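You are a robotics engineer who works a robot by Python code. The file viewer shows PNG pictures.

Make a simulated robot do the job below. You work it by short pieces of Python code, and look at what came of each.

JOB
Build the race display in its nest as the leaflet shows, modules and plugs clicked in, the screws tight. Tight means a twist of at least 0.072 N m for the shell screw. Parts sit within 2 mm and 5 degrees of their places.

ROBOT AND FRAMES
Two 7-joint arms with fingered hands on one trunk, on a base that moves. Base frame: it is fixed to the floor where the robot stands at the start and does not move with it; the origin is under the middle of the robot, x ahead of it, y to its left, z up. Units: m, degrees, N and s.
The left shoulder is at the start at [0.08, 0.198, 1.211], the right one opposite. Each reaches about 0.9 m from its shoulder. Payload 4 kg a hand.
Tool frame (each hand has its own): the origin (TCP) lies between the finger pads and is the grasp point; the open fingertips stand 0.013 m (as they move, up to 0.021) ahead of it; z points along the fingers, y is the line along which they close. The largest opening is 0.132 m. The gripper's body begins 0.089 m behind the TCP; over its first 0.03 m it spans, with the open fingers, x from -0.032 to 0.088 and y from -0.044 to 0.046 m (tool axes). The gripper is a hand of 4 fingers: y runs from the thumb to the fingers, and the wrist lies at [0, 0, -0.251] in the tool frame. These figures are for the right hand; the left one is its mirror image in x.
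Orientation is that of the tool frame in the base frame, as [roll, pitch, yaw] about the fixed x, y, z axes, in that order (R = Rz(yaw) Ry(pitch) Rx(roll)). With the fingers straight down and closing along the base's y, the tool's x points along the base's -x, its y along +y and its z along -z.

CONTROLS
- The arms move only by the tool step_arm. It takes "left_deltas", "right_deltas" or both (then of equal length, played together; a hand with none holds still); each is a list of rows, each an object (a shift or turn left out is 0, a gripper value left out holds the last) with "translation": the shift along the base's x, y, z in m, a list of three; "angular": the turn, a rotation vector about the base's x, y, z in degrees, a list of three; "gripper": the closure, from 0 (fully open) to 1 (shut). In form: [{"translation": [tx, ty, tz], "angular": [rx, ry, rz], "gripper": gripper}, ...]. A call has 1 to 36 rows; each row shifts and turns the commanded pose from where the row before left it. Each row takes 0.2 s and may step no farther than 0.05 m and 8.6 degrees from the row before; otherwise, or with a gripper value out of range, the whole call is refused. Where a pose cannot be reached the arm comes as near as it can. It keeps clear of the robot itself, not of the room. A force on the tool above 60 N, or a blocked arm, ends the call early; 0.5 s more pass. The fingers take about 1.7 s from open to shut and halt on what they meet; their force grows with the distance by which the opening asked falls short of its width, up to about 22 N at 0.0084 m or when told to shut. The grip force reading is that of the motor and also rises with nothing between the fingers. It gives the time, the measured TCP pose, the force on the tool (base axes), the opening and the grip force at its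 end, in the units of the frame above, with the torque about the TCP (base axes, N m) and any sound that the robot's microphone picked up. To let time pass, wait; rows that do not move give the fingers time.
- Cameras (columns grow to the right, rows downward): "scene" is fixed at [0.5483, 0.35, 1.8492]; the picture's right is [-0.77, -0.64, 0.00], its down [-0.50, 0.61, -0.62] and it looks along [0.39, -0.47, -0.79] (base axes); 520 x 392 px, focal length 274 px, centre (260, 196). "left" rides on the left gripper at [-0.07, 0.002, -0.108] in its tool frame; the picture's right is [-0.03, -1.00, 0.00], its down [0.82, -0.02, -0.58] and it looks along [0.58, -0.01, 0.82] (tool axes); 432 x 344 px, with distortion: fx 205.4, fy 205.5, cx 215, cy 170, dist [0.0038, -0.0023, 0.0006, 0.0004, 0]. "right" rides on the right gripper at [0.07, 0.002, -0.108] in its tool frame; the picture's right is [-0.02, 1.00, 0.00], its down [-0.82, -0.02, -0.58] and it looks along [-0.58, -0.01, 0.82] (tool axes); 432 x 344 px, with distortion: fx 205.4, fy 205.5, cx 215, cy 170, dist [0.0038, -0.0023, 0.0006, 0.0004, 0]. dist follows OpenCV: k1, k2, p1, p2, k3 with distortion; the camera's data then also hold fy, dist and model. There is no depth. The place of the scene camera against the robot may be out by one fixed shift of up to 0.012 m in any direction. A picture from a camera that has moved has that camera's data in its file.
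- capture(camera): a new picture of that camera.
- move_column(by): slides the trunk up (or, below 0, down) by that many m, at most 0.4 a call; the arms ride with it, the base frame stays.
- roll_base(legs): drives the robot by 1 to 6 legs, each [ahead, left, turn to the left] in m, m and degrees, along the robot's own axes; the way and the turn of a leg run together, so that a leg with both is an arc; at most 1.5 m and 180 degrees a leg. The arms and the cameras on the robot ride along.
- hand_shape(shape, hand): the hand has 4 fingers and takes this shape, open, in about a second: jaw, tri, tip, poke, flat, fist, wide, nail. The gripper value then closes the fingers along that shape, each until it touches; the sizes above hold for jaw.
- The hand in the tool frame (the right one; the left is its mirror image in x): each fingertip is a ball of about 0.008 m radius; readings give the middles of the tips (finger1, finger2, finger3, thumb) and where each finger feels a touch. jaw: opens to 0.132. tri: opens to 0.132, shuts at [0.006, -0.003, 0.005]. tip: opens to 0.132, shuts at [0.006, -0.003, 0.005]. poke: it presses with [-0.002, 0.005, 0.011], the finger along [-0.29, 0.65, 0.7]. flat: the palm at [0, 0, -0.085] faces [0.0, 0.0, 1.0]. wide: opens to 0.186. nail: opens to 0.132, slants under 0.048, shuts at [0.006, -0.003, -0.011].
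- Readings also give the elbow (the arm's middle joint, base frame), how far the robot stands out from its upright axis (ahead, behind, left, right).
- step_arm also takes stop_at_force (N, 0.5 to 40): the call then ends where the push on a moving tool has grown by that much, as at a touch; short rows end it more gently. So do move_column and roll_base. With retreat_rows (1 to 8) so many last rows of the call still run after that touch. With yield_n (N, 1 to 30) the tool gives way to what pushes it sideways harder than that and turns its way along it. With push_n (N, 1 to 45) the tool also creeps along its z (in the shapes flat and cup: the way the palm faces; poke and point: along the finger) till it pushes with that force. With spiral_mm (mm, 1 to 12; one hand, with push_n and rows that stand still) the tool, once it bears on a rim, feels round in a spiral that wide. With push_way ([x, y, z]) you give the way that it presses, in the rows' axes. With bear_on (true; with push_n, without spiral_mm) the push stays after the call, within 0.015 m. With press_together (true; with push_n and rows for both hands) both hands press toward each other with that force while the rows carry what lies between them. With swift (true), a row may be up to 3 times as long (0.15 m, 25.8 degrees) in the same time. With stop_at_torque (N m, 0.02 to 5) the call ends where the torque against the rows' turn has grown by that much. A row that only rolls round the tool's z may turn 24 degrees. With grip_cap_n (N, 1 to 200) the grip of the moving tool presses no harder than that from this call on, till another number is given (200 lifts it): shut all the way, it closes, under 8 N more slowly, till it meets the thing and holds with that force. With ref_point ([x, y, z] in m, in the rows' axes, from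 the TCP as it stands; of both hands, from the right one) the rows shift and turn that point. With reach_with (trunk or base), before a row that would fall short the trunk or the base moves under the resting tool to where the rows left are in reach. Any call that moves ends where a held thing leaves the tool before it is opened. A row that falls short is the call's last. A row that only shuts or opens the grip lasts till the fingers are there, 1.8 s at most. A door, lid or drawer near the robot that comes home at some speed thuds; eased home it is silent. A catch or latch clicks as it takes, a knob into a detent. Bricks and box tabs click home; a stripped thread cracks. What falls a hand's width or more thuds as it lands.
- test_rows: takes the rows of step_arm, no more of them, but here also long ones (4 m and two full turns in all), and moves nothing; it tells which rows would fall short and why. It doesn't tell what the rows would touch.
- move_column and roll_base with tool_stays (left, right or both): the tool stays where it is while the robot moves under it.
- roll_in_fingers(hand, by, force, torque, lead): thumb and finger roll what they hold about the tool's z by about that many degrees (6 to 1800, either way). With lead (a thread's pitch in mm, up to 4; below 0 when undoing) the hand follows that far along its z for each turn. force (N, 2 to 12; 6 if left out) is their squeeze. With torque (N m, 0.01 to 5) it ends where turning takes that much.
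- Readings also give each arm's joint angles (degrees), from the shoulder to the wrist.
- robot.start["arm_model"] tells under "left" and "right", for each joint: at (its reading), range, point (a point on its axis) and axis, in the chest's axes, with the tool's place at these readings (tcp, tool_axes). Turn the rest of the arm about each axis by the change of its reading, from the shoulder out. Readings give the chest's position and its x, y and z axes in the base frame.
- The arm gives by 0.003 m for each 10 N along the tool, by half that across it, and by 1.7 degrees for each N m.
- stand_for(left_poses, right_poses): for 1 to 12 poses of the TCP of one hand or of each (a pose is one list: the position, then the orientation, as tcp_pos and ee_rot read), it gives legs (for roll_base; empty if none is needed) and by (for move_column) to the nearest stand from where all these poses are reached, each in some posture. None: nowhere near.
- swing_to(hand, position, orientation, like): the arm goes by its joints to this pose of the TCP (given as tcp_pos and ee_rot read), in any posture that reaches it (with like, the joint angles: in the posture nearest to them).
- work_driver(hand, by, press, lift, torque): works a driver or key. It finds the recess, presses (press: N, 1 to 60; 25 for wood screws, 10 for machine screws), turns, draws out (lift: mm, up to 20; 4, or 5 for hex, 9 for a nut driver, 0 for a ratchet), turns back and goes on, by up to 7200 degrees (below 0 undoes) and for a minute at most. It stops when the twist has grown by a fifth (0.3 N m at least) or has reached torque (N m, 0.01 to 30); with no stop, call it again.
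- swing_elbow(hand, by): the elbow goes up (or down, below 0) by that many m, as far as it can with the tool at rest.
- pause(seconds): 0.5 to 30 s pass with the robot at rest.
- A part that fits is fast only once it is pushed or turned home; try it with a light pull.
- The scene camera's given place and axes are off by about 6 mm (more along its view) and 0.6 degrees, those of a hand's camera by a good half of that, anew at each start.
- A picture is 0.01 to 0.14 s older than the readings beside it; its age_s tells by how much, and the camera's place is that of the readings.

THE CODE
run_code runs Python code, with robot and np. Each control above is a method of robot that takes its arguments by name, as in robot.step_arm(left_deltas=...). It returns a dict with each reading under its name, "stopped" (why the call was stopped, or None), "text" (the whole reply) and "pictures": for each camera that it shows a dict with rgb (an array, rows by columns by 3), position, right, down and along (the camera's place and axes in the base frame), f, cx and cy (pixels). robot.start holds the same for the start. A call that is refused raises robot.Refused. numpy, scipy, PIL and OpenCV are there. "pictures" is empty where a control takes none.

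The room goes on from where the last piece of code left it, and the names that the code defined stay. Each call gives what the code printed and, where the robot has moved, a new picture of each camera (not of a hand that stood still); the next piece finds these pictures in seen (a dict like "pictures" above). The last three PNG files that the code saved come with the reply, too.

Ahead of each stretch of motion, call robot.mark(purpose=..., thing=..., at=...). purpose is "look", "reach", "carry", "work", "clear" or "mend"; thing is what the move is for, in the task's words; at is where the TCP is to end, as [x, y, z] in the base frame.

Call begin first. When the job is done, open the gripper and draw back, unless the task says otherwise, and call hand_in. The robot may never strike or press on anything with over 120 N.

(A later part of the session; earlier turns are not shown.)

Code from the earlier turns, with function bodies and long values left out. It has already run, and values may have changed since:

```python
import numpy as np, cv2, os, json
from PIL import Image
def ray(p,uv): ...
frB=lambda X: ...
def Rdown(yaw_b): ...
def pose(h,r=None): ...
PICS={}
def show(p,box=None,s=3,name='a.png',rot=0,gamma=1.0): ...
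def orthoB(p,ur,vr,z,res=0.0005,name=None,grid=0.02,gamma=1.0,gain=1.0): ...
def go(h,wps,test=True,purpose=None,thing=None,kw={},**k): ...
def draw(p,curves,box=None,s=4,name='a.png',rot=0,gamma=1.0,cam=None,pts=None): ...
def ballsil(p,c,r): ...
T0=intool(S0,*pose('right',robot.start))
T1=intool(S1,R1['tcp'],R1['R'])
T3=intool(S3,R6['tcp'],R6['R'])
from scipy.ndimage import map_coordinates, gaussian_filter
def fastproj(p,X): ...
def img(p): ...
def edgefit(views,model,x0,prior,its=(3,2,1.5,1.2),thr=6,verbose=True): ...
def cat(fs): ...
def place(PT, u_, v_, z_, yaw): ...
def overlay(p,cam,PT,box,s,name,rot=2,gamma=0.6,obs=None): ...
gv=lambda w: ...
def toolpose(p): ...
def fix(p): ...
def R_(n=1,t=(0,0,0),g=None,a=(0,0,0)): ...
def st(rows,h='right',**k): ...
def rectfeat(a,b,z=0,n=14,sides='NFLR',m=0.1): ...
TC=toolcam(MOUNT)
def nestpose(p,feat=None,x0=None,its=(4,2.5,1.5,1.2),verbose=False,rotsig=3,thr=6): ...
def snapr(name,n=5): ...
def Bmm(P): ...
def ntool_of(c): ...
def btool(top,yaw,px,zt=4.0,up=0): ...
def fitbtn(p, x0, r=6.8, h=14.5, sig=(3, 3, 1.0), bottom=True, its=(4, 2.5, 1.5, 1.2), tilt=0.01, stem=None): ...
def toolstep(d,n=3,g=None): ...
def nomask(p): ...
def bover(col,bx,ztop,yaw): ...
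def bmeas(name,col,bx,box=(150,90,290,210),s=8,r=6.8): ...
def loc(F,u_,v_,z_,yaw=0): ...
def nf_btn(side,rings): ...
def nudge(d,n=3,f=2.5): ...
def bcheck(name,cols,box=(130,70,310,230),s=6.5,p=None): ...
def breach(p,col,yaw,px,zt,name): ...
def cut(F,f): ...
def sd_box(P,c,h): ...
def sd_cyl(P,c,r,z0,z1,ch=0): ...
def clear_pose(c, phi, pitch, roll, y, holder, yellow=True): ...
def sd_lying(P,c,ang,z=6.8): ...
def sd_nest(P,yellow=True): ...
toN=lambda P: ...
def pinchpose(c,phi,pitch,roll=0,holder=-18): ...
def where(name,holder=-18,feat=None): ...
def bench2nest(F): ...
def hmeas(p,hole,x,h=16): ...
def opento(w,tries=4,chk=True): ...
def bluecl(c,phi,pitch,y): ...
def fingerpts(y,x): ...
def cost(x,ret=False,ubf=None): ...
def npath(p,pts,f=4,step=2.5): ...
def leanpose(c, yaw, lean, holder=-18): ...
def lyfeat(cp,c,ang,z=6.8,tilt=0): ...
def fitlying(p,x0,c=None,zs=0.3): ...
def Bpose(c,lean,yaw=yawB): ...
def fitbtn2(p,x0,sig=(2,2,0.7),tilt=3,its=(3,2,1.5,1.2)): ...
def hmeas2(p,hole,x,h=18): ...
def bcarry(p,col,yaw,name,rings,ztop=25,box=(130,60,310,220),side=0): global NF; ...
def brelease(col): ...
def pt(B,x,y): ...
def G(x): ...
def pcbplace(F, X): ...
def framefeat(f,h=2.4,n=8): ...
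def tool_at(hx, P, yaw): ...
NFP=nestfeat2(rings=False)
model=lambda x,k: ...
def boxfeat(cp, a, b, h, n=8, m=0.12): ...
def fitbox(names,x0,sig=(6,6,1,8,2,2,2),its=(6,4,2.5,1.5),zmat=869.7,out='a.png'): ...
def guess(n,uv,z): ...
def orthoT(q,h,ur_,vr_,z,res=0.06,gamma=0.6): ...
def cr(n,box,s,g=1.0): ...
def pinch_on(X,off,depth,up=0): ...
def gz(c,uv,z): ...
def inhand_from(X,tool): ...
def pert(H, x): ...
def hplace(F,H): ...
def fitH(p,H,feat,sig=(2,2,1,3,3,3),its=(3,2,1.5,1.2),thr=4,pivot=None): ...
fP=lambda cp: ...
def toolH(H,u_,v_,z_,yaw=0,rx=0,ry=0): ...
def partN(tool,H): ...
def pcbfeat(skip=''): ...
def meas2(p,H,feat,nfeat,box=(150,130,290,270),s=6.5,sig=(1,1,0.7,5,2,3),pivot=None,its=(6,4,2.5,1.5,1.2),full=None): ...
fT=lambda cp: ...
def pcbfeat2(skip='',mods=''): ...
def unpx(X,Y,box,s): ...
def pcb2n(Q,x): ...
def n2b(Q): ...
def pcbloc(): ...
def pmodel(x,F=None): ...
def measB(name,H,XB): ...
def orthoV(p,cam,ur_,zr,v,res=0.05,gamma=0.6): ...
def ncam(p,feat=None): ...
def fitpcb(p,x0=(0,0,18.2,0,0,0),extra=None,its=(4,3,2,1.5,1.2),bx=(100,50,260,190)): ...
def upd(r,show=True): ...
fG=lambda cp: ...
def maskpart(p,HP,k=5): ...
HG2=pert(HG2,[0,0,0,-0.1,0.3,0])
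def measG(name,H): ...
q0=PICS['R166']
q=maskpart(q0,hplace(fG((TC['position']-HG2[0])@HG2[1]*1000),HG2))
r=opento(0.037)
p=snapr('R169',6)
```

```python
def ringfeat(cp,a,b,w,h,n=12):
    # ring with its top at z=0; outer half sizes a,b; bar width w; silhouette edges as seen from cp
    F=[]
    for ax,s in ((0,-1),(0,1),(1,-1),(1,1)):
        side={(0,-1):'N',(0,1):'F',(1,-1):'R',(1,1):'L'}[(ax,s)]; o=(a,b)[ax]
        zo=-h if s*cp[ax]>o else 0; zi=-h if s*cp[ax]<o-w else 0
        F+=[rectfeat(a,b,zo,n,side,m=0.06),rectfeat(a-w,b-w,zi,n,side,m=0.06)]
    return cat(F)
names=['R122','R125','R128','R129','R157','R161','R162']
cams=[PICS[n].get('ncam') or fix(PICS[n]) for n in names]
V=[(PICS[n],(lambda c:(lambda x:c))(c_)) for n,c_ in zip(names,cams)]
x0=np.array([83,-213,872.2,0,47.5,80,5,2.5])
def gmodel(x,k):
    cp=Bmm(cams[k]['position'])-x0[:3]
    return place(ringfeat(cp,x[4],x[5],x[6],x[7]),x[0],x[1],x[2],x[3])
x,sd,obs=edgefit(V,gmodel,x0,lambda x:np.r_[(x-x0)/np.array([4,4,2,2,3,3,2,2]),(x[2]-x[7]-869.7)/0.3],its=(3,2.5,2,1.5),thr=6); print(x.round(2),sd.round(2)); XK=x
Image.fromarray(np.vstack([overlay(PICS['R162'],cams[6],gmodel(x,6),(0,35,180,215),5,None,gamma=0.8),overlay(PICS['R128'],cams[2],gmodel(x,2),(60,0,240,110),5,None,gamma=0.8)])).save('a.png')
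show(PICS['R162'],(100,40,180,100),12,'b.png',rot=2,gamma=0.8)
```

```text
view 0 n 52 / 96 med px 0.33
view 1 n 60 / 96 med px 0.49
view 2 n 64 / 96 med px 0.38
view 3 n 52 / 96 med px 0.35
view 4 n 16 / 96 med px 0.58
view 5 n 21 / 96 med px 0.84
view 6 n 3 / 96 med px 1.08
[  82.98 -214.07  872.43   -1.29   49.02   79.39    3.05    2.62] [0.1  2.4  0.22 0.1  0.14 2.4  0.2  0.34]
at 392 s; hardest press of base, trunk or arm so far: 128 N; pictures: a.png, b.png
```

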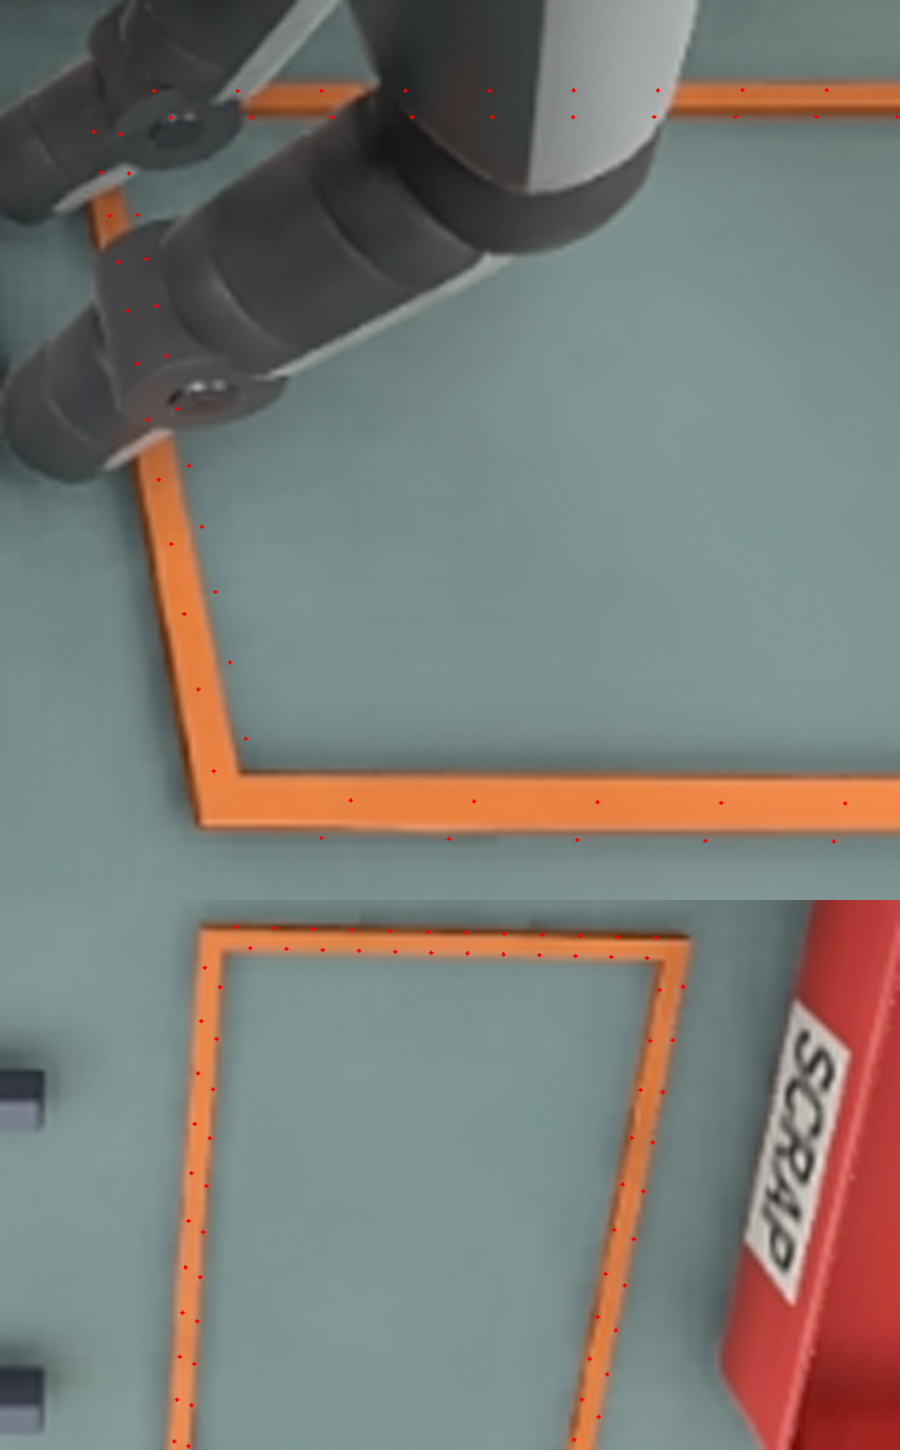

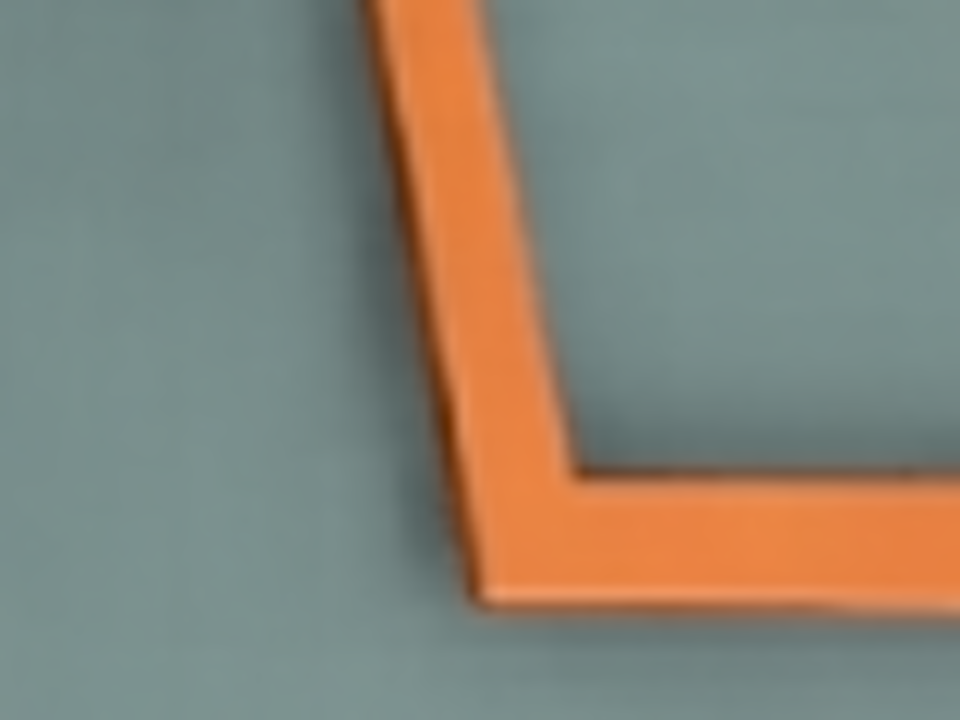

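```python
def ringscan(n,z=0.8715,res=0.0002):
    p=PICS[n]; c=fix(p); im=orthoB(c,(0.02,0.15),(-0.31,-0.12),z,res=res,grid=0).astype(float)
    o=(im[...,0]-im[...,2]); us=150-np.arange(o.shape[0])*res*1000; vs=-120-np.arange(o.shape[1])*res*1000
    def runs(prof,ax):
        lo,hi=-8,np.percentile(prof,99.0); th=(lo+hi)/2; m=prof>th; d=np.flatnonzero(np.diff(m.astype(int))); return ax[d].round(1).tolist() if hi>40 else []
    print(n,'cam',Bmm(c['position']).round(0))
    for v in (-145,-180,-215,-250,-280): j=np.argmin(abs(vs-v)); print('  v',v,runs(o[:,j-5:j+5].mean(1),us))
    for u in (50,83,115): i=np.argmin(abs(us-u)); print('  u',u,runs(o[i-5:i+5].mean(0),vs))
    return im.astype(np.uint8)
ims=[ringscan(n) for n in ['R127','R122','R128','R161','R162']]
Image.fromarray(np.vstack(ims[:1]+ims[3:4])).save('a.png')
```

```text
R127 cam [ 183.  -52. 1116.]
  v -145 [40.4, 35.0]
  v -180 [39.8, 34.2]
  v -215 [133.8, 128.8, 39.2, 33.4]
  v -250 [133.6, 128.0, 38.0, 32.8]
  v -280 [132.8, 127.2, 37.4, 32.2]
  u 50 [-294.6, -301.4]
  u 83 [-295.2, -302.2]
  u 115 [-296.0, -303.0]
R122 cam [ 182.  -75. 1062.]
  v -145 [135.4, 130.8, 40.2, 35.2]
  v -180 [134.8, 130.2, 39.6, 34.6]
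  v -215 [134.2, 129.4, 39.2, 33.8]
  v -250 []
  v -280 []
  u 50 [-132.6, -137.6]
  u 83 [-133.4, -138.4]
  u 115 [-133.8, -139.0]
R128 cam [  16.  -17. 1056.]
  v -145 [136.2, 130.6, 40.8, 35.8]
  v -180 [135.2, 130.2, 40.0, 35.0]
  v -215 [134.8, 129.0, 39.2, 34.0]
  v -250 [134.2, 128.4, 38.6, 33.4]
  v -280 []
  u 50 [-132.4, -138.0]
  u 83 [-133.0, -138.6]
  u 115 [-133.8, -139.2]
R161 cam [  26.  -95. 1026.]
  v -145 [134.6, 130.0, 40.4, 35.4]
  v -180 [39.4, 34.8]
  v -215 [38.8, 34.0]
  v -250 [133.0, 127.2]
  v -280 [132.4, 126.6]
  u 50 [-131.6, -136.6]
  u 83 [-132.4, -137.4]
  u 115 [-133.0, -138.0]
R162 cam [ 28. -94. 990.]
  v -145 [41.0, 36.2]
  v -180 [40.2, 35.6]
  v -215 []
  v -250 [133.6, 127.4]
  v -280 []
  u 50 [-130.8, -135.6]
  u 83 []
  u 115 [-132.8, -137.4]
at 392 s; hardest press of base, trunk or arm so far: 128 N; pictures: a.png
```

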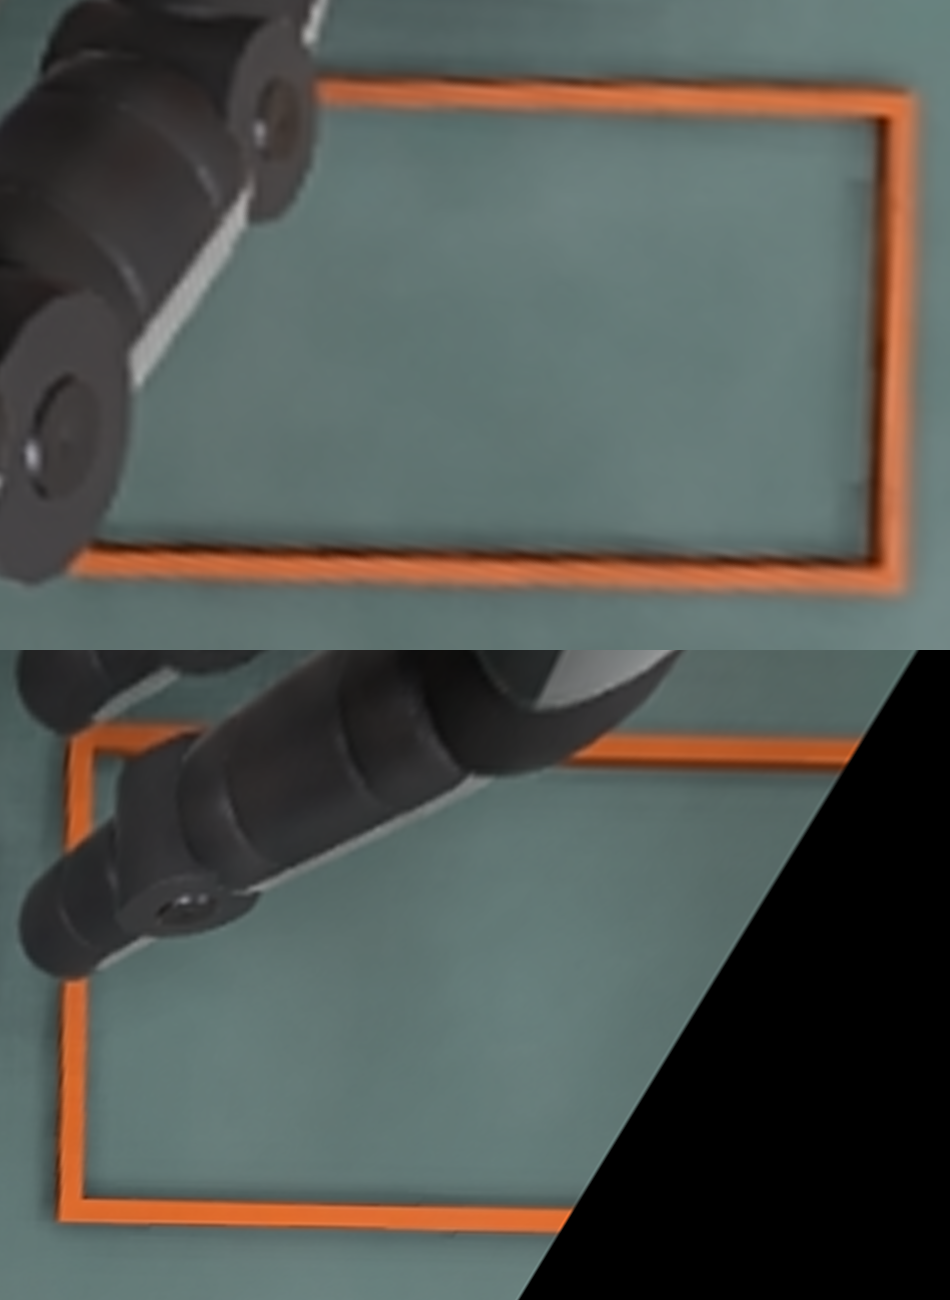

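```python
def edgeprof(n,axis,fixed,rng,z):
    p=PICS[n]; c=p['ncam']; s=np.arange(rng[0],rng[1],0.05); prof=0
    for f_ in np.linspace(fixed[0],fixed[1],25):
        P=np.c_[s,np.full(len(s),f_),np.full(len(s),z)] if axis==0 else np.c_[np.full(len(s),f_),s,np.full(len(s),z)]
        uv=fastproj(c,n2b(P)); im=img(p); prof=prof+np.stack([map_coordinates(im[...,k],[uv[:,1],uv[:,0]],order=3,mode='nearest') for k in range(3)],-1)/25
    return s,prof,toN(c['position'])
ims=[]
for n,axis,fixed,rng in [('R169',0,(-10,30),(-66,-34)),('R164',0,(-10,30),(-66,-34)),('R160',0,(-30,-10),(-66,-34)),('R157',0,(-30,0),(-66,-34)),('R140',1,(-15,15),(-100,-68)),('R147',1,(-15,15),(-100,-68)),('R149',1,(-15,15),(-100,-68)),('R134',1,(5,20),(-100,-68)),('R133',0,(-20,20),(34,66)),('R161',0,(-50,-30),(34,66)),('R162',0,(-50,-30),(34,66))]:
    q=PICS[n]
    if 'ncam' not in q:
        c,x,sd,o,PT=nestpose(q,NFP,thr=4); q['ncam']=c
    s,prof,cp=edgeprof(n,axis,fixed,rng,10)
    a=np.repeat((np.clip(prof/255,0,1)**0.5*255).astype(np.uint8)[None],60,0); a=cv2.resize(a,None,fx=1.8,fy=1)
    if rng[0]>0: pass
    for t in range(rng[0],rng[1],2): x_=int((t-rng[0])/0.05*1.8); cv2.line(a,(x_,0),(x_,8),(255,255,0),1); cv2.putText(a,'%d'%t,(x_-10,22),0,0.4,(255,255,0),1)
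    cv2.putText(a,'%s cam %s'%(n,cp.round(0)),(5,55),0,0.45,(0,255,255),1); ims.append(a)
Image.fromarray(np.vstack(ims)).save('a.png')
show(PICS['R140'],(60,5,290,100),5.5,'b.png',rot=2,gamma=0.5)
```

```text
at 392 s; hardest press of base, trunk or arm so far: 128 N; pictures: a.png, b.png
```

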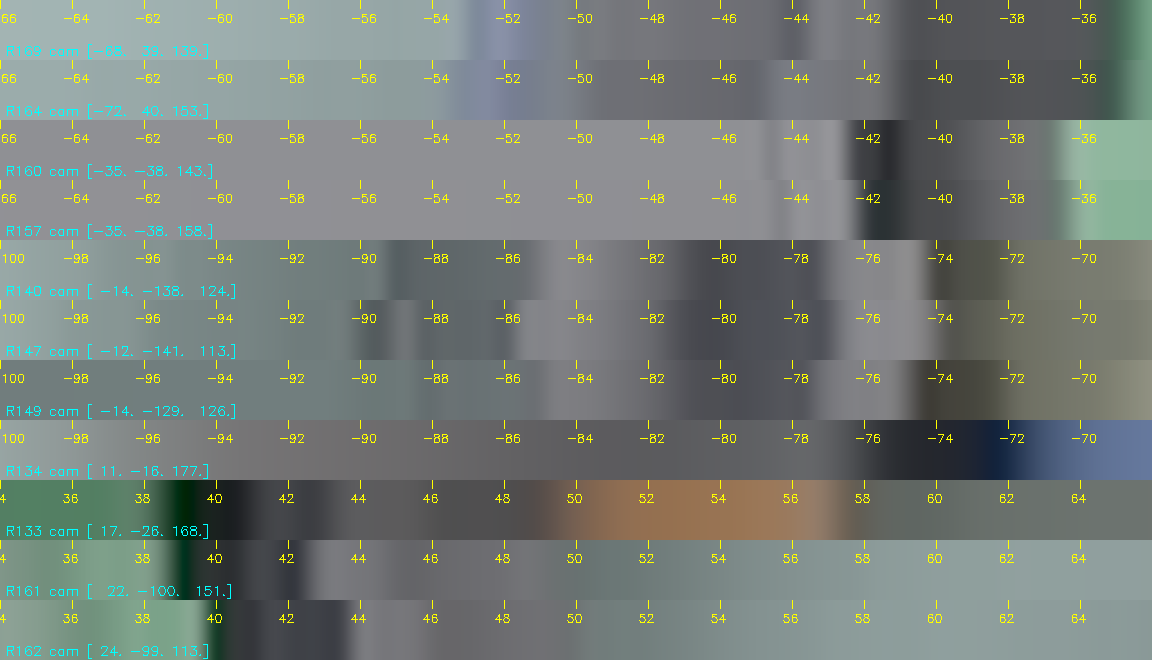

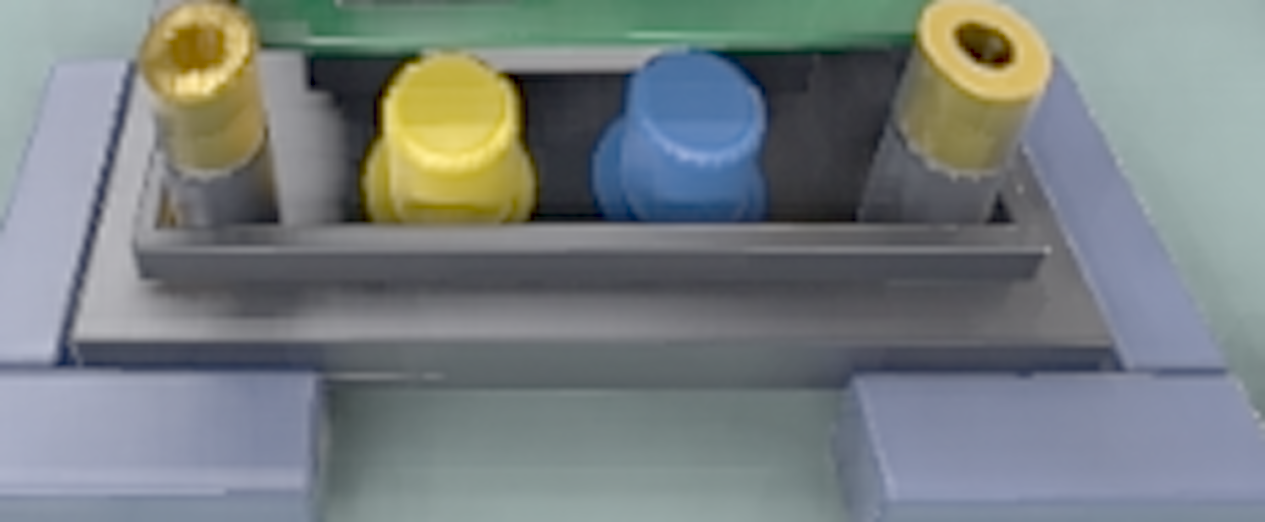

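```python
ims=[]
for n in ['R30','R31','R32','R33','R34','R35']:
    q=PICS[n]; print(n,np.round(q.get('tips',0),4).tolist() if 'tips' in q else None)
    ims.append(np.rot90(draw(q,[],(70,50,360,260),1.5,None,0,0.7),2))
Image.fromarray(np.vstack([np.hstack(ims[:3]),np.hstack(ims[3:])])).save('a.png')
print(T0,T1,T3)
```

```text
[ 44,  32,  23],
        [ 47,  32,  19],
        ...,
        [ 62,  80,  38],
        [ 62,  80,  38],
        [ 62,  81,  38]]], shape=(392, 520, 3), dtype=uint8), 'rgbf': array([[[194.1667, 185.3333, 177.8333],
        [194.8333, 185.3333, 178.1667],
        [194.8333, 185.    , 178.1667],
        ...,
        [166.    , 158.5   , 152.1667],
        [166.6667, 159.5   , 153.    ],
        [167.5   , 160.1667, 153.8333]],

       [[194.6667, 185.3333, 178.    ],
        [194.6667, 185.5   , 178.3333],
        [194.5   , 185.1667, 178.3333],
        ...,
        [167.    , 159.1667, 152.8333],
        [168.3333, 160.3333, 153.8333],
        [168.    , 160.1667, 153.6667]],

       [[194.3333, 184.6667, 177.6667],
        [194.3333, 185.    , 178.    ],
        [194.1667, 185.1667, 178.    ],
        ...,
        [167.3333, 158.6667, 152.6667],
        [167.8333, 159.    , 153.    ],
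        [168.1667, 159.5   , 153.3333]],

       ...,

       [[ 40.    ,  29.8333,  24.    ],
        [ 38.5   ,  28.3333,  22.3333],
        [ 37.    ,  26.3333,  19.    ],
        ...,
        [ 62.3333,  80.8333,  37.6667],
        [ 62.1667,  80.6667,  37.5   ],
        [ 62.    ,  80.5   ,  37.3333]],

       [[ 44.6667,  33.8333,  27.1667],
        [ 41.    ,  29.6667,  22.3333],
        [ 33.6667,  21.1667,  11.3333],
        ...,
        [ 62.    ,  80.3333,  37.5   ],
        [ 62.6667,  80.5   ,  37.8333],
        [ 62.6667,  81.    ,  38.    ]],

       [[ 43.5   ,  31.8333,  24.3333],
        [ 44.3333,  32.1667,  23.3333],
        [ 46.5   ,  31.8333,  18.6667],
        ...,
        [ 61.8333,  80.3333,  37.5   ],
        [ 62.1667,  80.3333,  37.8333],
        [ 62.1667,  80.8333,  37.6667]]], shape=(392, 520, 3), dtype=float32), 'all': [array([[[193, 186, 177],
        [193, 184, 176],
        [195, 186, 177],
        ...,
        [165, 158, 151],
        [167, 159, 153],
        [168, 160, 154]],

       [[195, 187, 178],
        [194, 186, 177],
        [195, 186, 178],
        ...,
        [167, 160, 153],
        [169, 160, 154],
        [169, 160, 154]],

       [[194, 185, 177],
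        [194, 185, 178],
        [194, 185, 177],
        ...,
        [167, 159, 153],
        [168, 160, 153],
        [168, 160, 153]],

       ...,

       [[ 39,  31,  24],
        [ 38,  29,  22],
        [ 37,  26,  19],
        ...,
        [ 63,  81,  38],
        [ 63,  80,  38],
        [ 63,  81,  39]],

       [[ 44,  35,  28],
        [ 41,  30,  22],
        [ 35,  22,  12],
        ...,
        [ 63,  81,  38],
        [ 63,  80,  38],
        [ 62,  79,  37]],

       [[ 45,  33,  26],
        [ 45,  32,  24],
        [ 47,  32,  19],
        ...,
        [ 62,  80,  38],
        [ 62,  79,  38],
        [ 62,  79,  37]]], shape=(392, 520, 3), dtype=uint8), array([[[194, 184, 178],
        [195, 186, 179],
        [193, 184, 177],
        ...,
        [166, 160, 153],
        [167, 160, 153],
        [168, 161, 154]],

       [[194, 184, 178],
        [195, 185, 179],
        [195, 186, 179],
        ...,
        [167, 159, 153],
        [168, 161, 154],
        [167, 159, 153]],

       [[196, 185, 179],
        [196, 186, 179],
        [194, 185, 178],
        ...,
        [167, 159, 152],
        [167, 158, 152],
        [168, 158, 153]],

       ...,

       [[ 40,  29,  24],
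        [ 39,  28,  23],
        [ 37,  27,  20],
        ...,
        [ 62,  80,  38],
        [ 62,  81,  38],
        [ 62,  81,  38]],

       [[ 46,  34,  27],
        [ 41,  30,  22],
        [ 33,  21,  11],
        ...,
        [ 62,  80,  38],
        [ 63,  80,  38],
        [ 62,  80,  38]],

       [[ 44,  32,  23],
        [ 46,  33,  24],
        [ 46,  31,  18],
        ...,
        [ 62,  81,  38],
        [ 61,  79,  37],
        [ 61,  80,  38]]], shape=(392, 520, 3), dtype=uint8), array([[[196, 187, 178],
        [196, 185, 178],
        [196, 185, 179],
        ...,
        [167, 158, 153],
        [166, 159, 153],
        [166, 159, 153]],

       [[196, 186, 178],
        [195, 185, 178],
        [194, 184, 178],
        ...,
        [168, 159, 153],
        [169, 161, 154],
        [167, 160, 152]],

       [[195, 185, 178],
        [195, 185, 178],
        [194, 185, 178],
        ...,
        [168, 158, 152],
        [168, 159, 152],
        [170, 161, 154]],

       ...,

       [[ 41,  30,  25],
        [ 38,  27,  22],
        [ 37,  26,  19],
        ...,
        [ 61,  80,  36],
        [ 62,  81,  37],
        [ 62,  80,  37]],

       [[ 46,  35,  29],
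        [ 40,  28,  22],
        [ 33,  21,  11],
        ...,
        [ 61,  80,  37],
        [ 63,  81,  38],
        [ 64,  82,  38]],

       [[ 45,  32,  26],
        [ 45,  32,  24],
        [ 47,  31,  19],
        ...,
        [ 61,  81,  37],
        [ 63,  81,  38],
        [ 63,  81,  37]]], shape=(392, 520, 3), dtype=uint8), array([[[194, 185, 178],
        [194, 184, 178],
        [196, 186, 180],
        ...,
        [166, 158, 152],
        [167, 160, 153],
        [168, 160, 154]],

       [[195, 186, 179],
        [195, 186, 179],
        [194, 185, 178],
        ...,
        [166, 158, 152],
        [168, 160, 154],
        [168, 160, 155]],

       [[193, 185, 177],
        [193, 185, 177],
        [194, 186, 178],
        ...,
        [166, 158, 153],
        [167, 158, 153],
        [168, 159, 154]],

       ...,

       [[ 40,  29,  24],
        [ 39,  29,  23],
        [ 37,  27,  19],
        ...,
        [ 63,  81,  38],
        [ 62,  80,  37],
        [ 62,  80,  37]],

       [[ 44,  32,  26],
        [ 42,  30,  23],
        [ 34,  21,  11],
        ...,
        [ 62,  81,  38],
        [ 62,  80,  38],
        [ 63,  81,  39]],

       [[ 42,  31,  23],
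        [ 44,  32,  23],
        [ 47,  33,  19],
        ...,
        [ 62,  80,  37],
        [ 62,  81,  38],
        [ 62,  81,  37]]], shape=(392, 520, 3), dtype=uint8), array([[[194, 185, 178],
        [196, 186, 179],
        [194, 184, 178],
        ...,
        [166, 159, 152],
        [167, 160, 153],
        [168, 161, 155]],

       [[194, 185, 177],
        [194, 185, 178],
        [194, 185, 179],
        ...,
        [167, 160, 153],
        [168, 160, 153],
        [169, 161, 154]],

       [[194, 185, 178],
        [193, 184, 177],
        [194, 185, 178],
        ...,
        [168, 159, 153],
        [168, 159, 153],
        [168, 160, 153]],

       ...,

       [[ 40,  29,  23],
        [ 39,  28,  22],
        [ 36,  25,  18],
        ...,
        [ 62,  81,  38],
        [ 62,  81,  38],
        [ 62,  81,  37]],

       [[ 46,  34,  27],
        [ 41,  29,  22],
        [ 33,  20,  11],
        ...,
        [ 62,  80,  37],
        [ 62,  81,  37],
        [ 63,  82,  38]],

       [[ 45,  32,  24],
        [ 44,  31,  22],
        [ 47,  32,  19],
        ...,
        [ 63,  81,  38],
        [ 64,  82,  39],
        [ 63,  81,  38]]], shape=(392, 520, 3), dtype=uint8), array([[[194, 185, 178],
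        [195, 187, 179],
        [195, 185, 178],
        ...,
        [166, 158, 152],
        [166, 159, 153],
        [167, 160, 153]],

       [[194, 184, 178],
        [195, 186, 179],
        [195, 185, 178],
        ...,
        [167, 159, 153],
        [168, 160, 154],
        [168, 161, 154]],

       [[194, 183, 177],
        [195, 185, 179],
        [195, 185, 179],
        ...,
        [168, 159, 153],
        [169, 160, 155],
        [167, 159, 153]],

       ...,

       [[ 40,  31,  24],
        [ 38,  29,  22],
        [ 38,  27,  19],
        ...,
        [ 63,  82,  38],
        [ 62,  81,  37],
        [ 61,  80,  36]],

       [[ 42,  33,  26],
        [ 41,  31,  23],
        [ 34,  22,  12],
        ...,
        [ 62,  80,  37],
        [ 63,  81,  38],
        [ 62,  82,  38]],

       [[ 40,  31,  24],
        [ 42,  33,  23],
        [ 45,  32,  18],
        ...,
        [ 61,  79,  37],
        [ 61,  80,  37],
        [ 62,  83,  39]]], shape=(392, 520, 3), dtype=uint8)]}
at 392 s; hardest press of base, trunk or arm so far: 128 N; pictures: a.png
```

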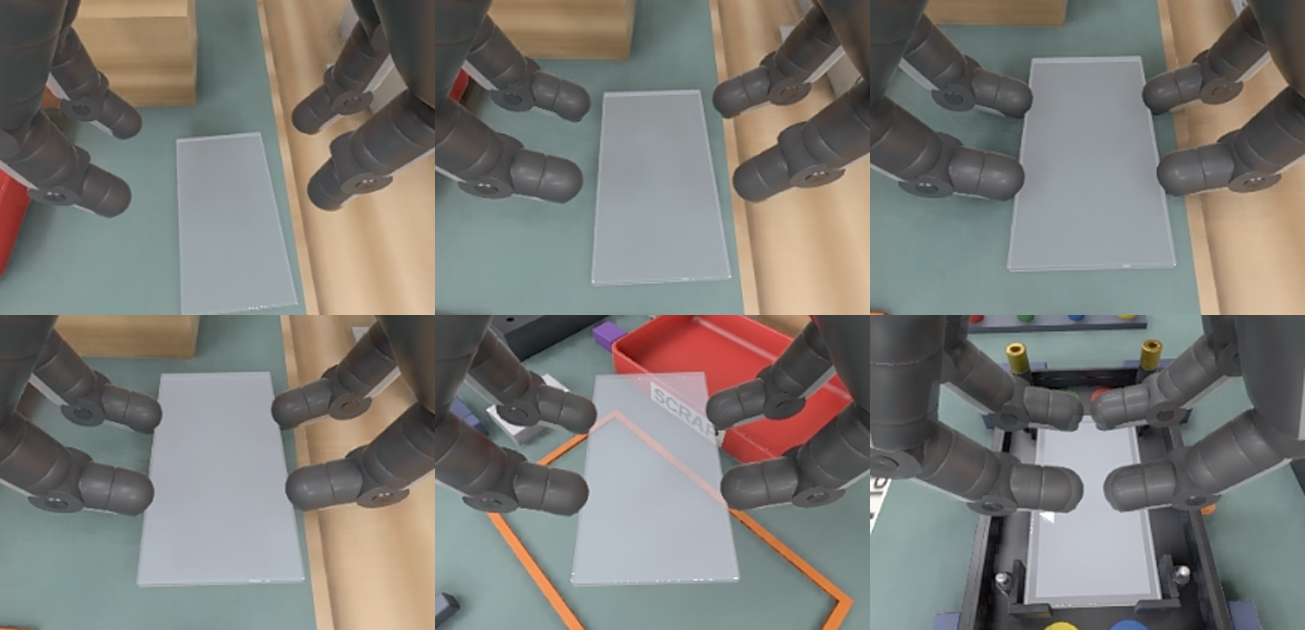

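```python
RK=Rdown(90-1.1); cK=frB([0.0365,-0.2162,0.8697])
t0,R0_=pose('right')
robot.mark(purpose='reach',thing='gasket',at=[float(x) for x in cK])
wps=[(t0+[0,0,0.035],R0_),(frB([0.02,-0.1,0.965]),Rdown(50)),(cK+[0,0,0.06],RK)]
r=go('right',wps,wmax=8)
r=upd(robot.hand_shape(shape='nail',hand='right'))
r=go('right',[(cK+[0,0,0.02],RK,gv(0.016))],n=6)
r=st(R_(2,g=gv(0.016)))
p=snapr('R170',8); show(p,None,2.8,'a.png',rot=2,gamma=0.7)
```

```text
right B [ 0.0372 -0.217   0.9287] yaw,tx,ty [88.8  0.2 -0. ] F [0.8, 0.1, 0.4] T [0.02, -0.03, 0.03] open 0.0365 grip 0.0 q [4.0, -6.0, 47.7, 66.2, 52.9, -138.0, -130.4]
  > right joints allow a turn about the tool's z of: [320.0, -50.0]
  > hardest press of base, trunk or arm so far: 128 N
  > stops so far: 3
right B [ 0.0364 -0.2161  0.8901] yaw,tx,ty [88.7  0.1 -0. ] F [0.8, 0.8, -1.3] T [0.01, -0.01, 0.02] open 0.0431 grip 0.1 q [4.0, -4.3, 41.0, 66.5, 46.9, -129.4, -136.2]
  > right joints allow a turn about the tool's z of: [320.0, -40.0]
  > hardest press of base, trunk or arm so far: 128 N
  > stops so far: 3
right B [ 0.0362 -0.2161  0.89  ] yaw,tx,ty [88.7  0.2 -0. ] F [-0.3, -0.4, -0.2] T [0.03, 0.02, -0.01] open 0.0157 grip 0.0 q [4.0, -4.4, 41.0, 66.5, 46.9, -129.4, -136.2]
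  > left_mean force: [0.11, 0.32, -0.01]
  > right_mean force: [0.35, -0.08, 0.01]
  > right joints allow a turn about the tool's z of: [320.0, -40.0]
  > hardest press of base, trunk or arm so far: 128 N
  > stops so far: 3
  tips [[0.0184, 0.0146, -0.0112], [-0.0177, 0.0148, -0.011], [-0.0181, -0.0151, -0.0103], [0.0183, -0.0175, -0.0103]]
at 399 s; hardest press of base, trunk or arm so far: 128 N; pictures: scene, right, a.png
```

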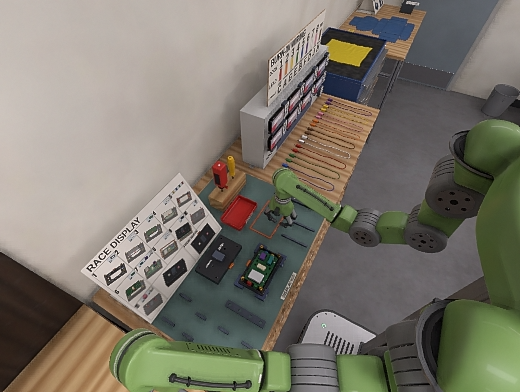

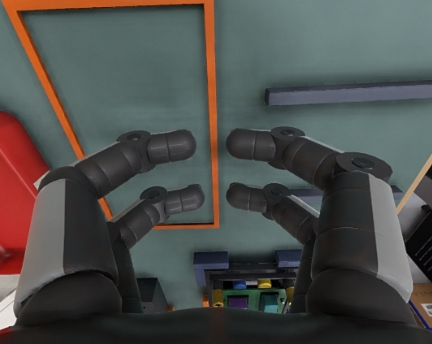

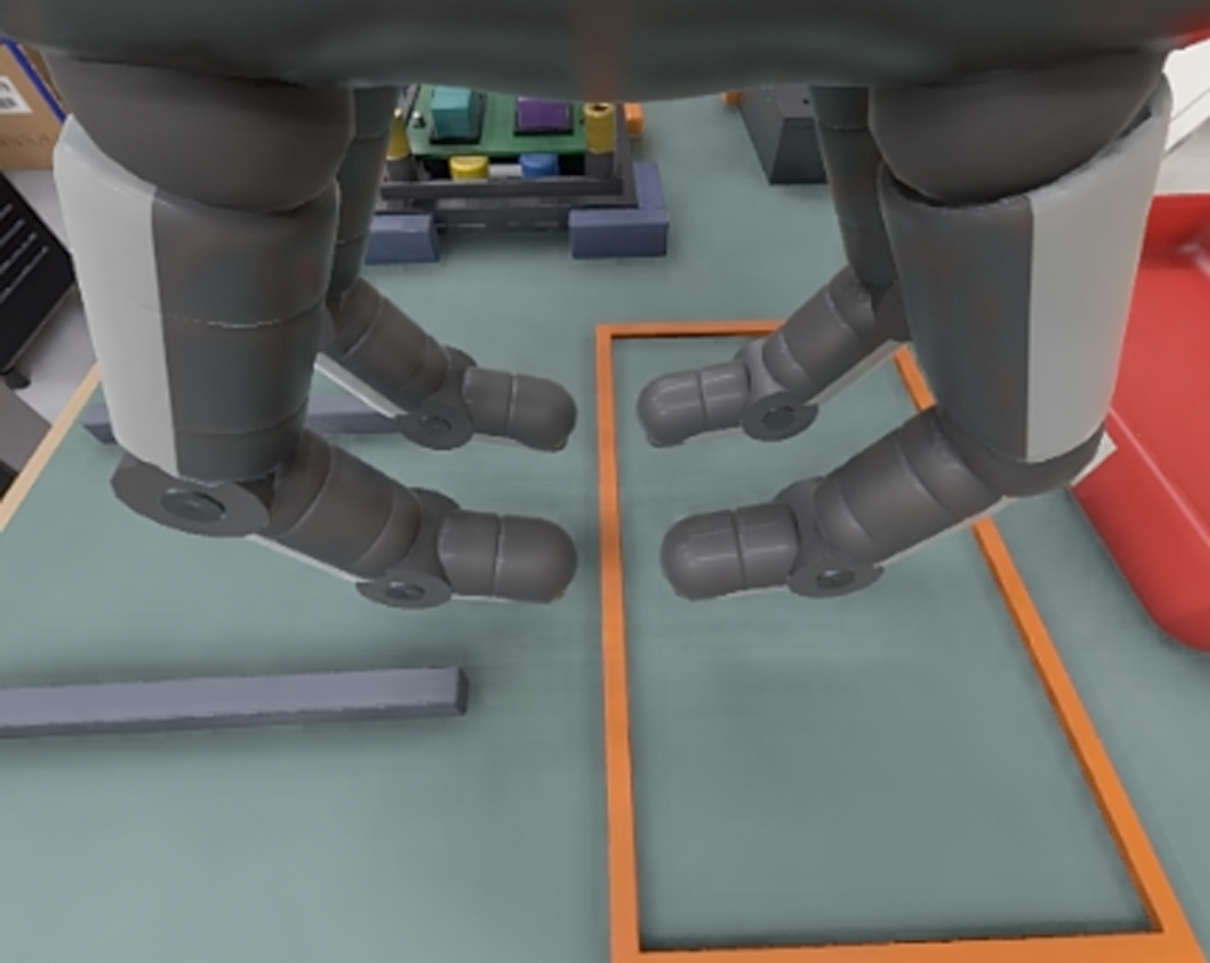

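```python
def fitring(p,x0,c=None,its=(4,3,2,1.5),sig=(3,3,1,2,0.7,0.7,0.5,1)):
    c=c or fix(p); x0=np.array(x0,float); cp=Bmm(c['position'])-x0[:3]
    mdl=lambda x,k:place(ringfeat(cp,x[4],x[5],x[6],x[7],14),x[0],x[1],x[2],x[3])
    x,sd,obs=edgefit([(p,lambda x:c)],mdl,x0,lambda x:np.r_[(x-x0)/np.array(sig),(x[2]-x[7]-869.7)/0.3],its=its,thr=8); print(x.round(2),sd.round(2))
    overlay(p,c,mdl(x,0),(0,0,260,250),4,'a.png',gamma=0.8); return x
def nailmask(tips):
    m=np.zeros((344,432),np.uint8)
    for t in tips:
        s=np.sign(t[1]); y=abs(t[1])
        J=np.array([[t[0],s*0.036,-0.088,0.014],[t[0],s*0.052,-0.048,0.015],[t[0],s*(y+0.024),-0.015,0.0125],[t[0],t[1],t[2],0.0105]])
        for a,b in zip(J[:-1],J[1:]):
            for w in np.linspace(0,1,8):
                c=a*(1-w)+b*w; q=fastproj(TC,ballsil(TC,c[:3],c[3]+0.001))
                if np.abs(q).max()<3000: cv2.fillPoly(m,[np.round(q).astype(np.int32)],1)
    m[303:]=1; return m>0
p['mask']=nailmask(p['tips'])
XK=fitring(p,[84,-217,872.7,-1.1,49.8,84.2,4.6,3.0])
def onplane_x(uv,x):
    r_=ray(TC,np.array(uv,float))[0]; return (TC['position']+r_*(x-TC['position'][0])/r_[0])*1000
for X_,Y_ in ((835,578),(403,590),(195,507)): print(onplane_x(unpx(X_,Y_,(0,0,432,344),2.8),0.0265).round(1))
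tt,Rt=toolpose(p); print('tips',[Bmm(tt+Rt@t_).round(1).tolist() for t_ in p['tips']])
```

```text
view 0 n 69 / 112 med px 0.13
[  84.49 -216.35  870.57   -1.27   50.14   84.17    4.44    0.65] [0.15 0.2  0.36 0.08 0.17 0.26 0.15 0.28]
[ 26.5 -37.8 -17.3]
[ 26.5  35.5 -17.2]
[ 26.5  54.8 -43.8]
tips [[21.2, -235.3, 901.1], [21.9, -199.2, 901.1], [51.8, -199.5, 900.3], [53.3, -236.0, 900.2]]
at 399 s; hardest press of base, trunk or arm so far: 128 N; pictures: a.png
```

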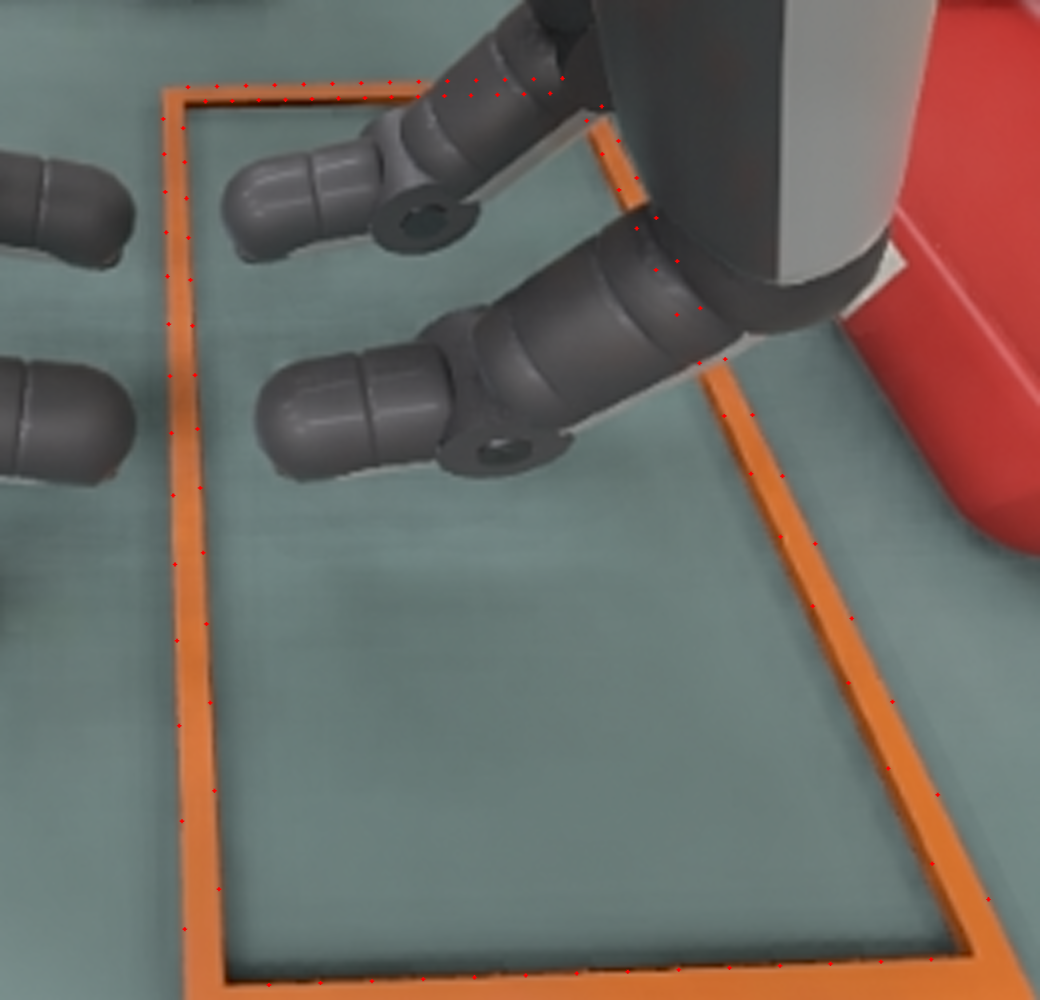

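```python
tt,Rt=toolpose(p)
r=go('right',[(frB([0.0364,-0.2155,0.8715]),Rdown(90-1.25))],start=(tt,Rt),vmax=0.012,kw=dict(stop_at_force=3))
r=st(R_(4),push_n=3)
p=snapr('R171',8); p['mask']=nailmask(p['tips']); show(p,(120,90,310,240),6,'a.png',rot=2,gamma=0.7)
```

```text
right B [ 0.0344 -0.2147  0.8723] yaw,tx,ty [89.2 -0.1 -0.1] F [1.2, -0.4, 0.9] T [0.01, 0.01, -0.01] open 0.0152 grip 0.1 q [3.5, -3.6, 38.1, 66.3, 43.8, -125.2, -139.0]
  > right joints allow a turn about the tool's z of: [320.0, -30.0]
  > hardest press of base, trunk or arm so far: 128 N
  > stops so far: 3
right B [ 0.0359 -0.214   0.8665] yaw,tx,ty [89.2 -0.1 -0.1] F [-0.5, 0.1, -0.2] T [0.0, 0.02, 0.02] open 0.0152 grip 0.0 q [3.5, -3.3, 37.2, 66.0, 43.0, -123.9, -139.7]
  > left_mean force: [0.31, 0.14, 0.0]
  > right_mean force: [0.02, -0.06, 0.02]
  > right joints allow a turn about the tool's z of: [320.0, -30.0]
  > hardest press of base, trunk or arm so far: 128 N
  > stops so far: 3
  tips [[0.0184, 0.0156, -0.0107], [-0.0173, 0.0162, -0.0111], [-0.018, -0.0153, -0.0115], [0.0193, -0.0158, -0.0104]]
at 402 s; hardest press of base, trunk or arm so far: 128 N; pictures: scene, right, a.png
```

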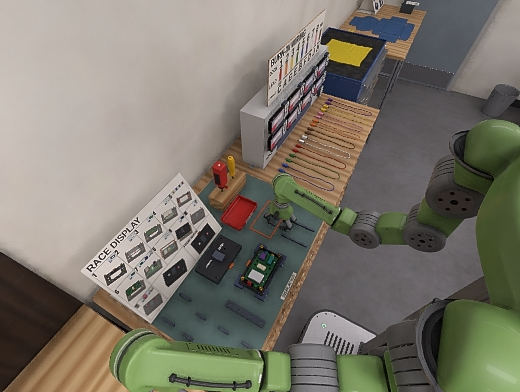

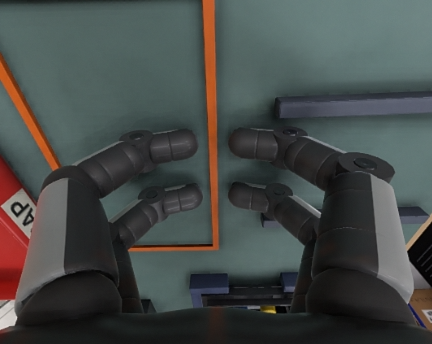

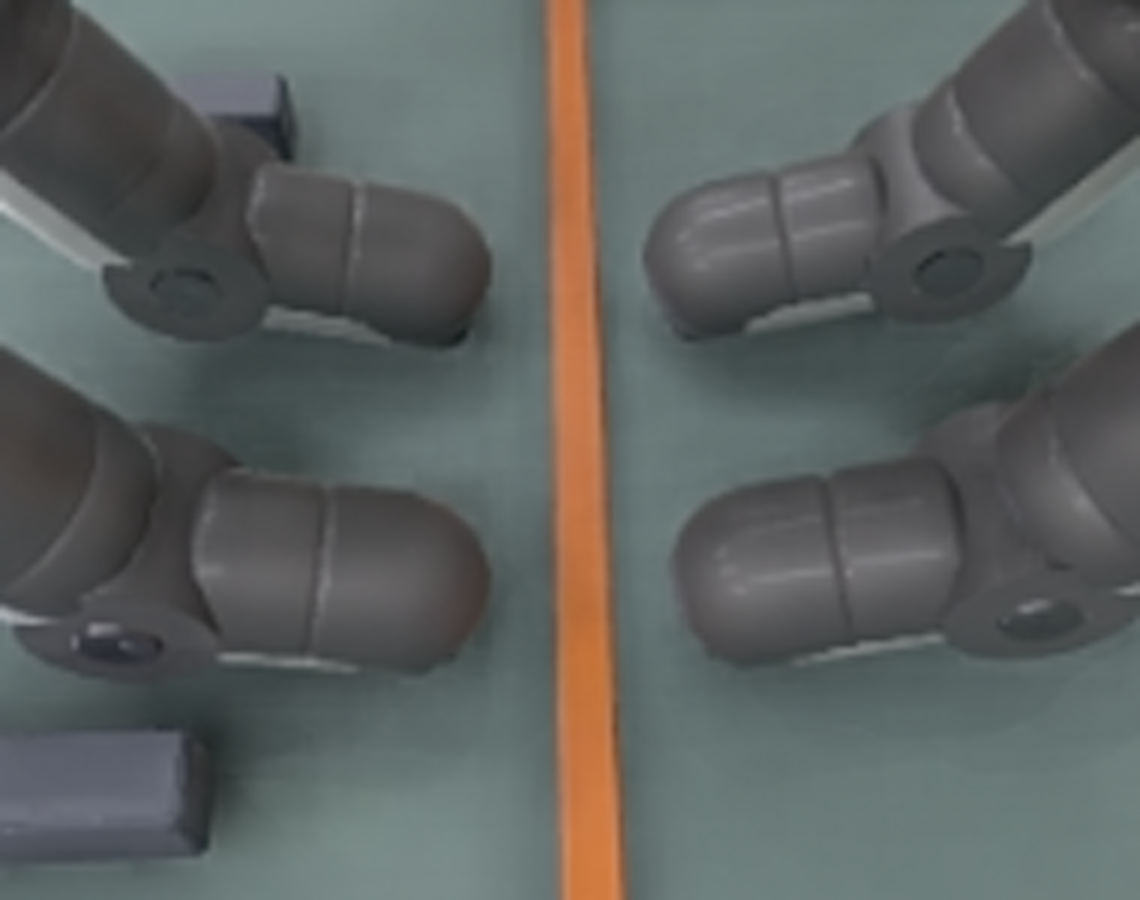

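```python
r=st(R_(3),push_n=3)
if r['right_contact_force'][2]>1.5:
    r=st(R_(4,g=1.0),push_n=3,grip_cap_n=5)
p=snapr('R172',8); p['mask']=nailmask(p['tips']); show(p,(120,90,310,240),6,'a.png',rot=2,gamma=0.7)
```

```text
right B [ 0.0353 -0.2147  0.8654] yaw,tx,ty [89.2 -0.1 -0.2] F [-0.5, -0.3, 3.1] T [-0.01, -0.03, 0.04] open 0.0156 grip 0.0 q [3.5, -3.1, 37.0, 65.9, 42.8, -123.5, -140.0]
  > left_mean force: [0.27, -0.12, -0.17]
  > right_mean force: [-0.02, -0.07, 1.75]
  > right_touch: [[0.0184, 0.0164, -0.0034], [-0.0184, 0.0164, -0.003], [-0.0176, -0.0155, -0.0032], [0.0186, -0.0151, -0.0024]]
  > right joints allow a turn about the tool's z of: [320.0, -30.0]
  > hardest press of base, trunk or arm so far: 128 N
  > stops so far: 3
  tips [[0.0184, 0.0156, -0.0107], [-0.0173, 0.0162, -0.0111], [-0.018, -0.0153, -0.0115], [0.0187, -0.0155, -0.0115]]
right B [ 0.0355 -0.2147  0.8657] yaw,tx,ty [89.2 -0.1 -0.2] F [-0.7, -0.5, 4.2] T [0.05, -0.01, -0.07] open 0.0006 grip 4.4 q [3.5, -3.1, 37.0, 65.9, 42.9, -123.6, -139.9]
  > left_mean force: [-0.22, 0.01, 0.37]
  > right_mean force: [-0.41, -0.07, 3.83]
  > right_touch: [[0.0193, 0.0024, -0.0052], [-0.0178, 0.0018, -0.0051], [-0.0186, -0.0034, -0.0057], [0.0173, -0.0022, -0.0047]]
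  > right joints allow a turn about the tool's z of: [320.0, -30.0]
  > hardest press of base, trunk or arm so far: 128 N
  > stops so far: 3
  tips [[0.0181, 0.0075, -0.012], [-0.018, 0.0075, -0.011], [-0.0184, -0.0073, -0.0109], [0.0185, -0.0076, -0.0108]]
at 404 s; hardest press of base, trunk or arm so far: 128 N; pictures: scene, right, a.png
```

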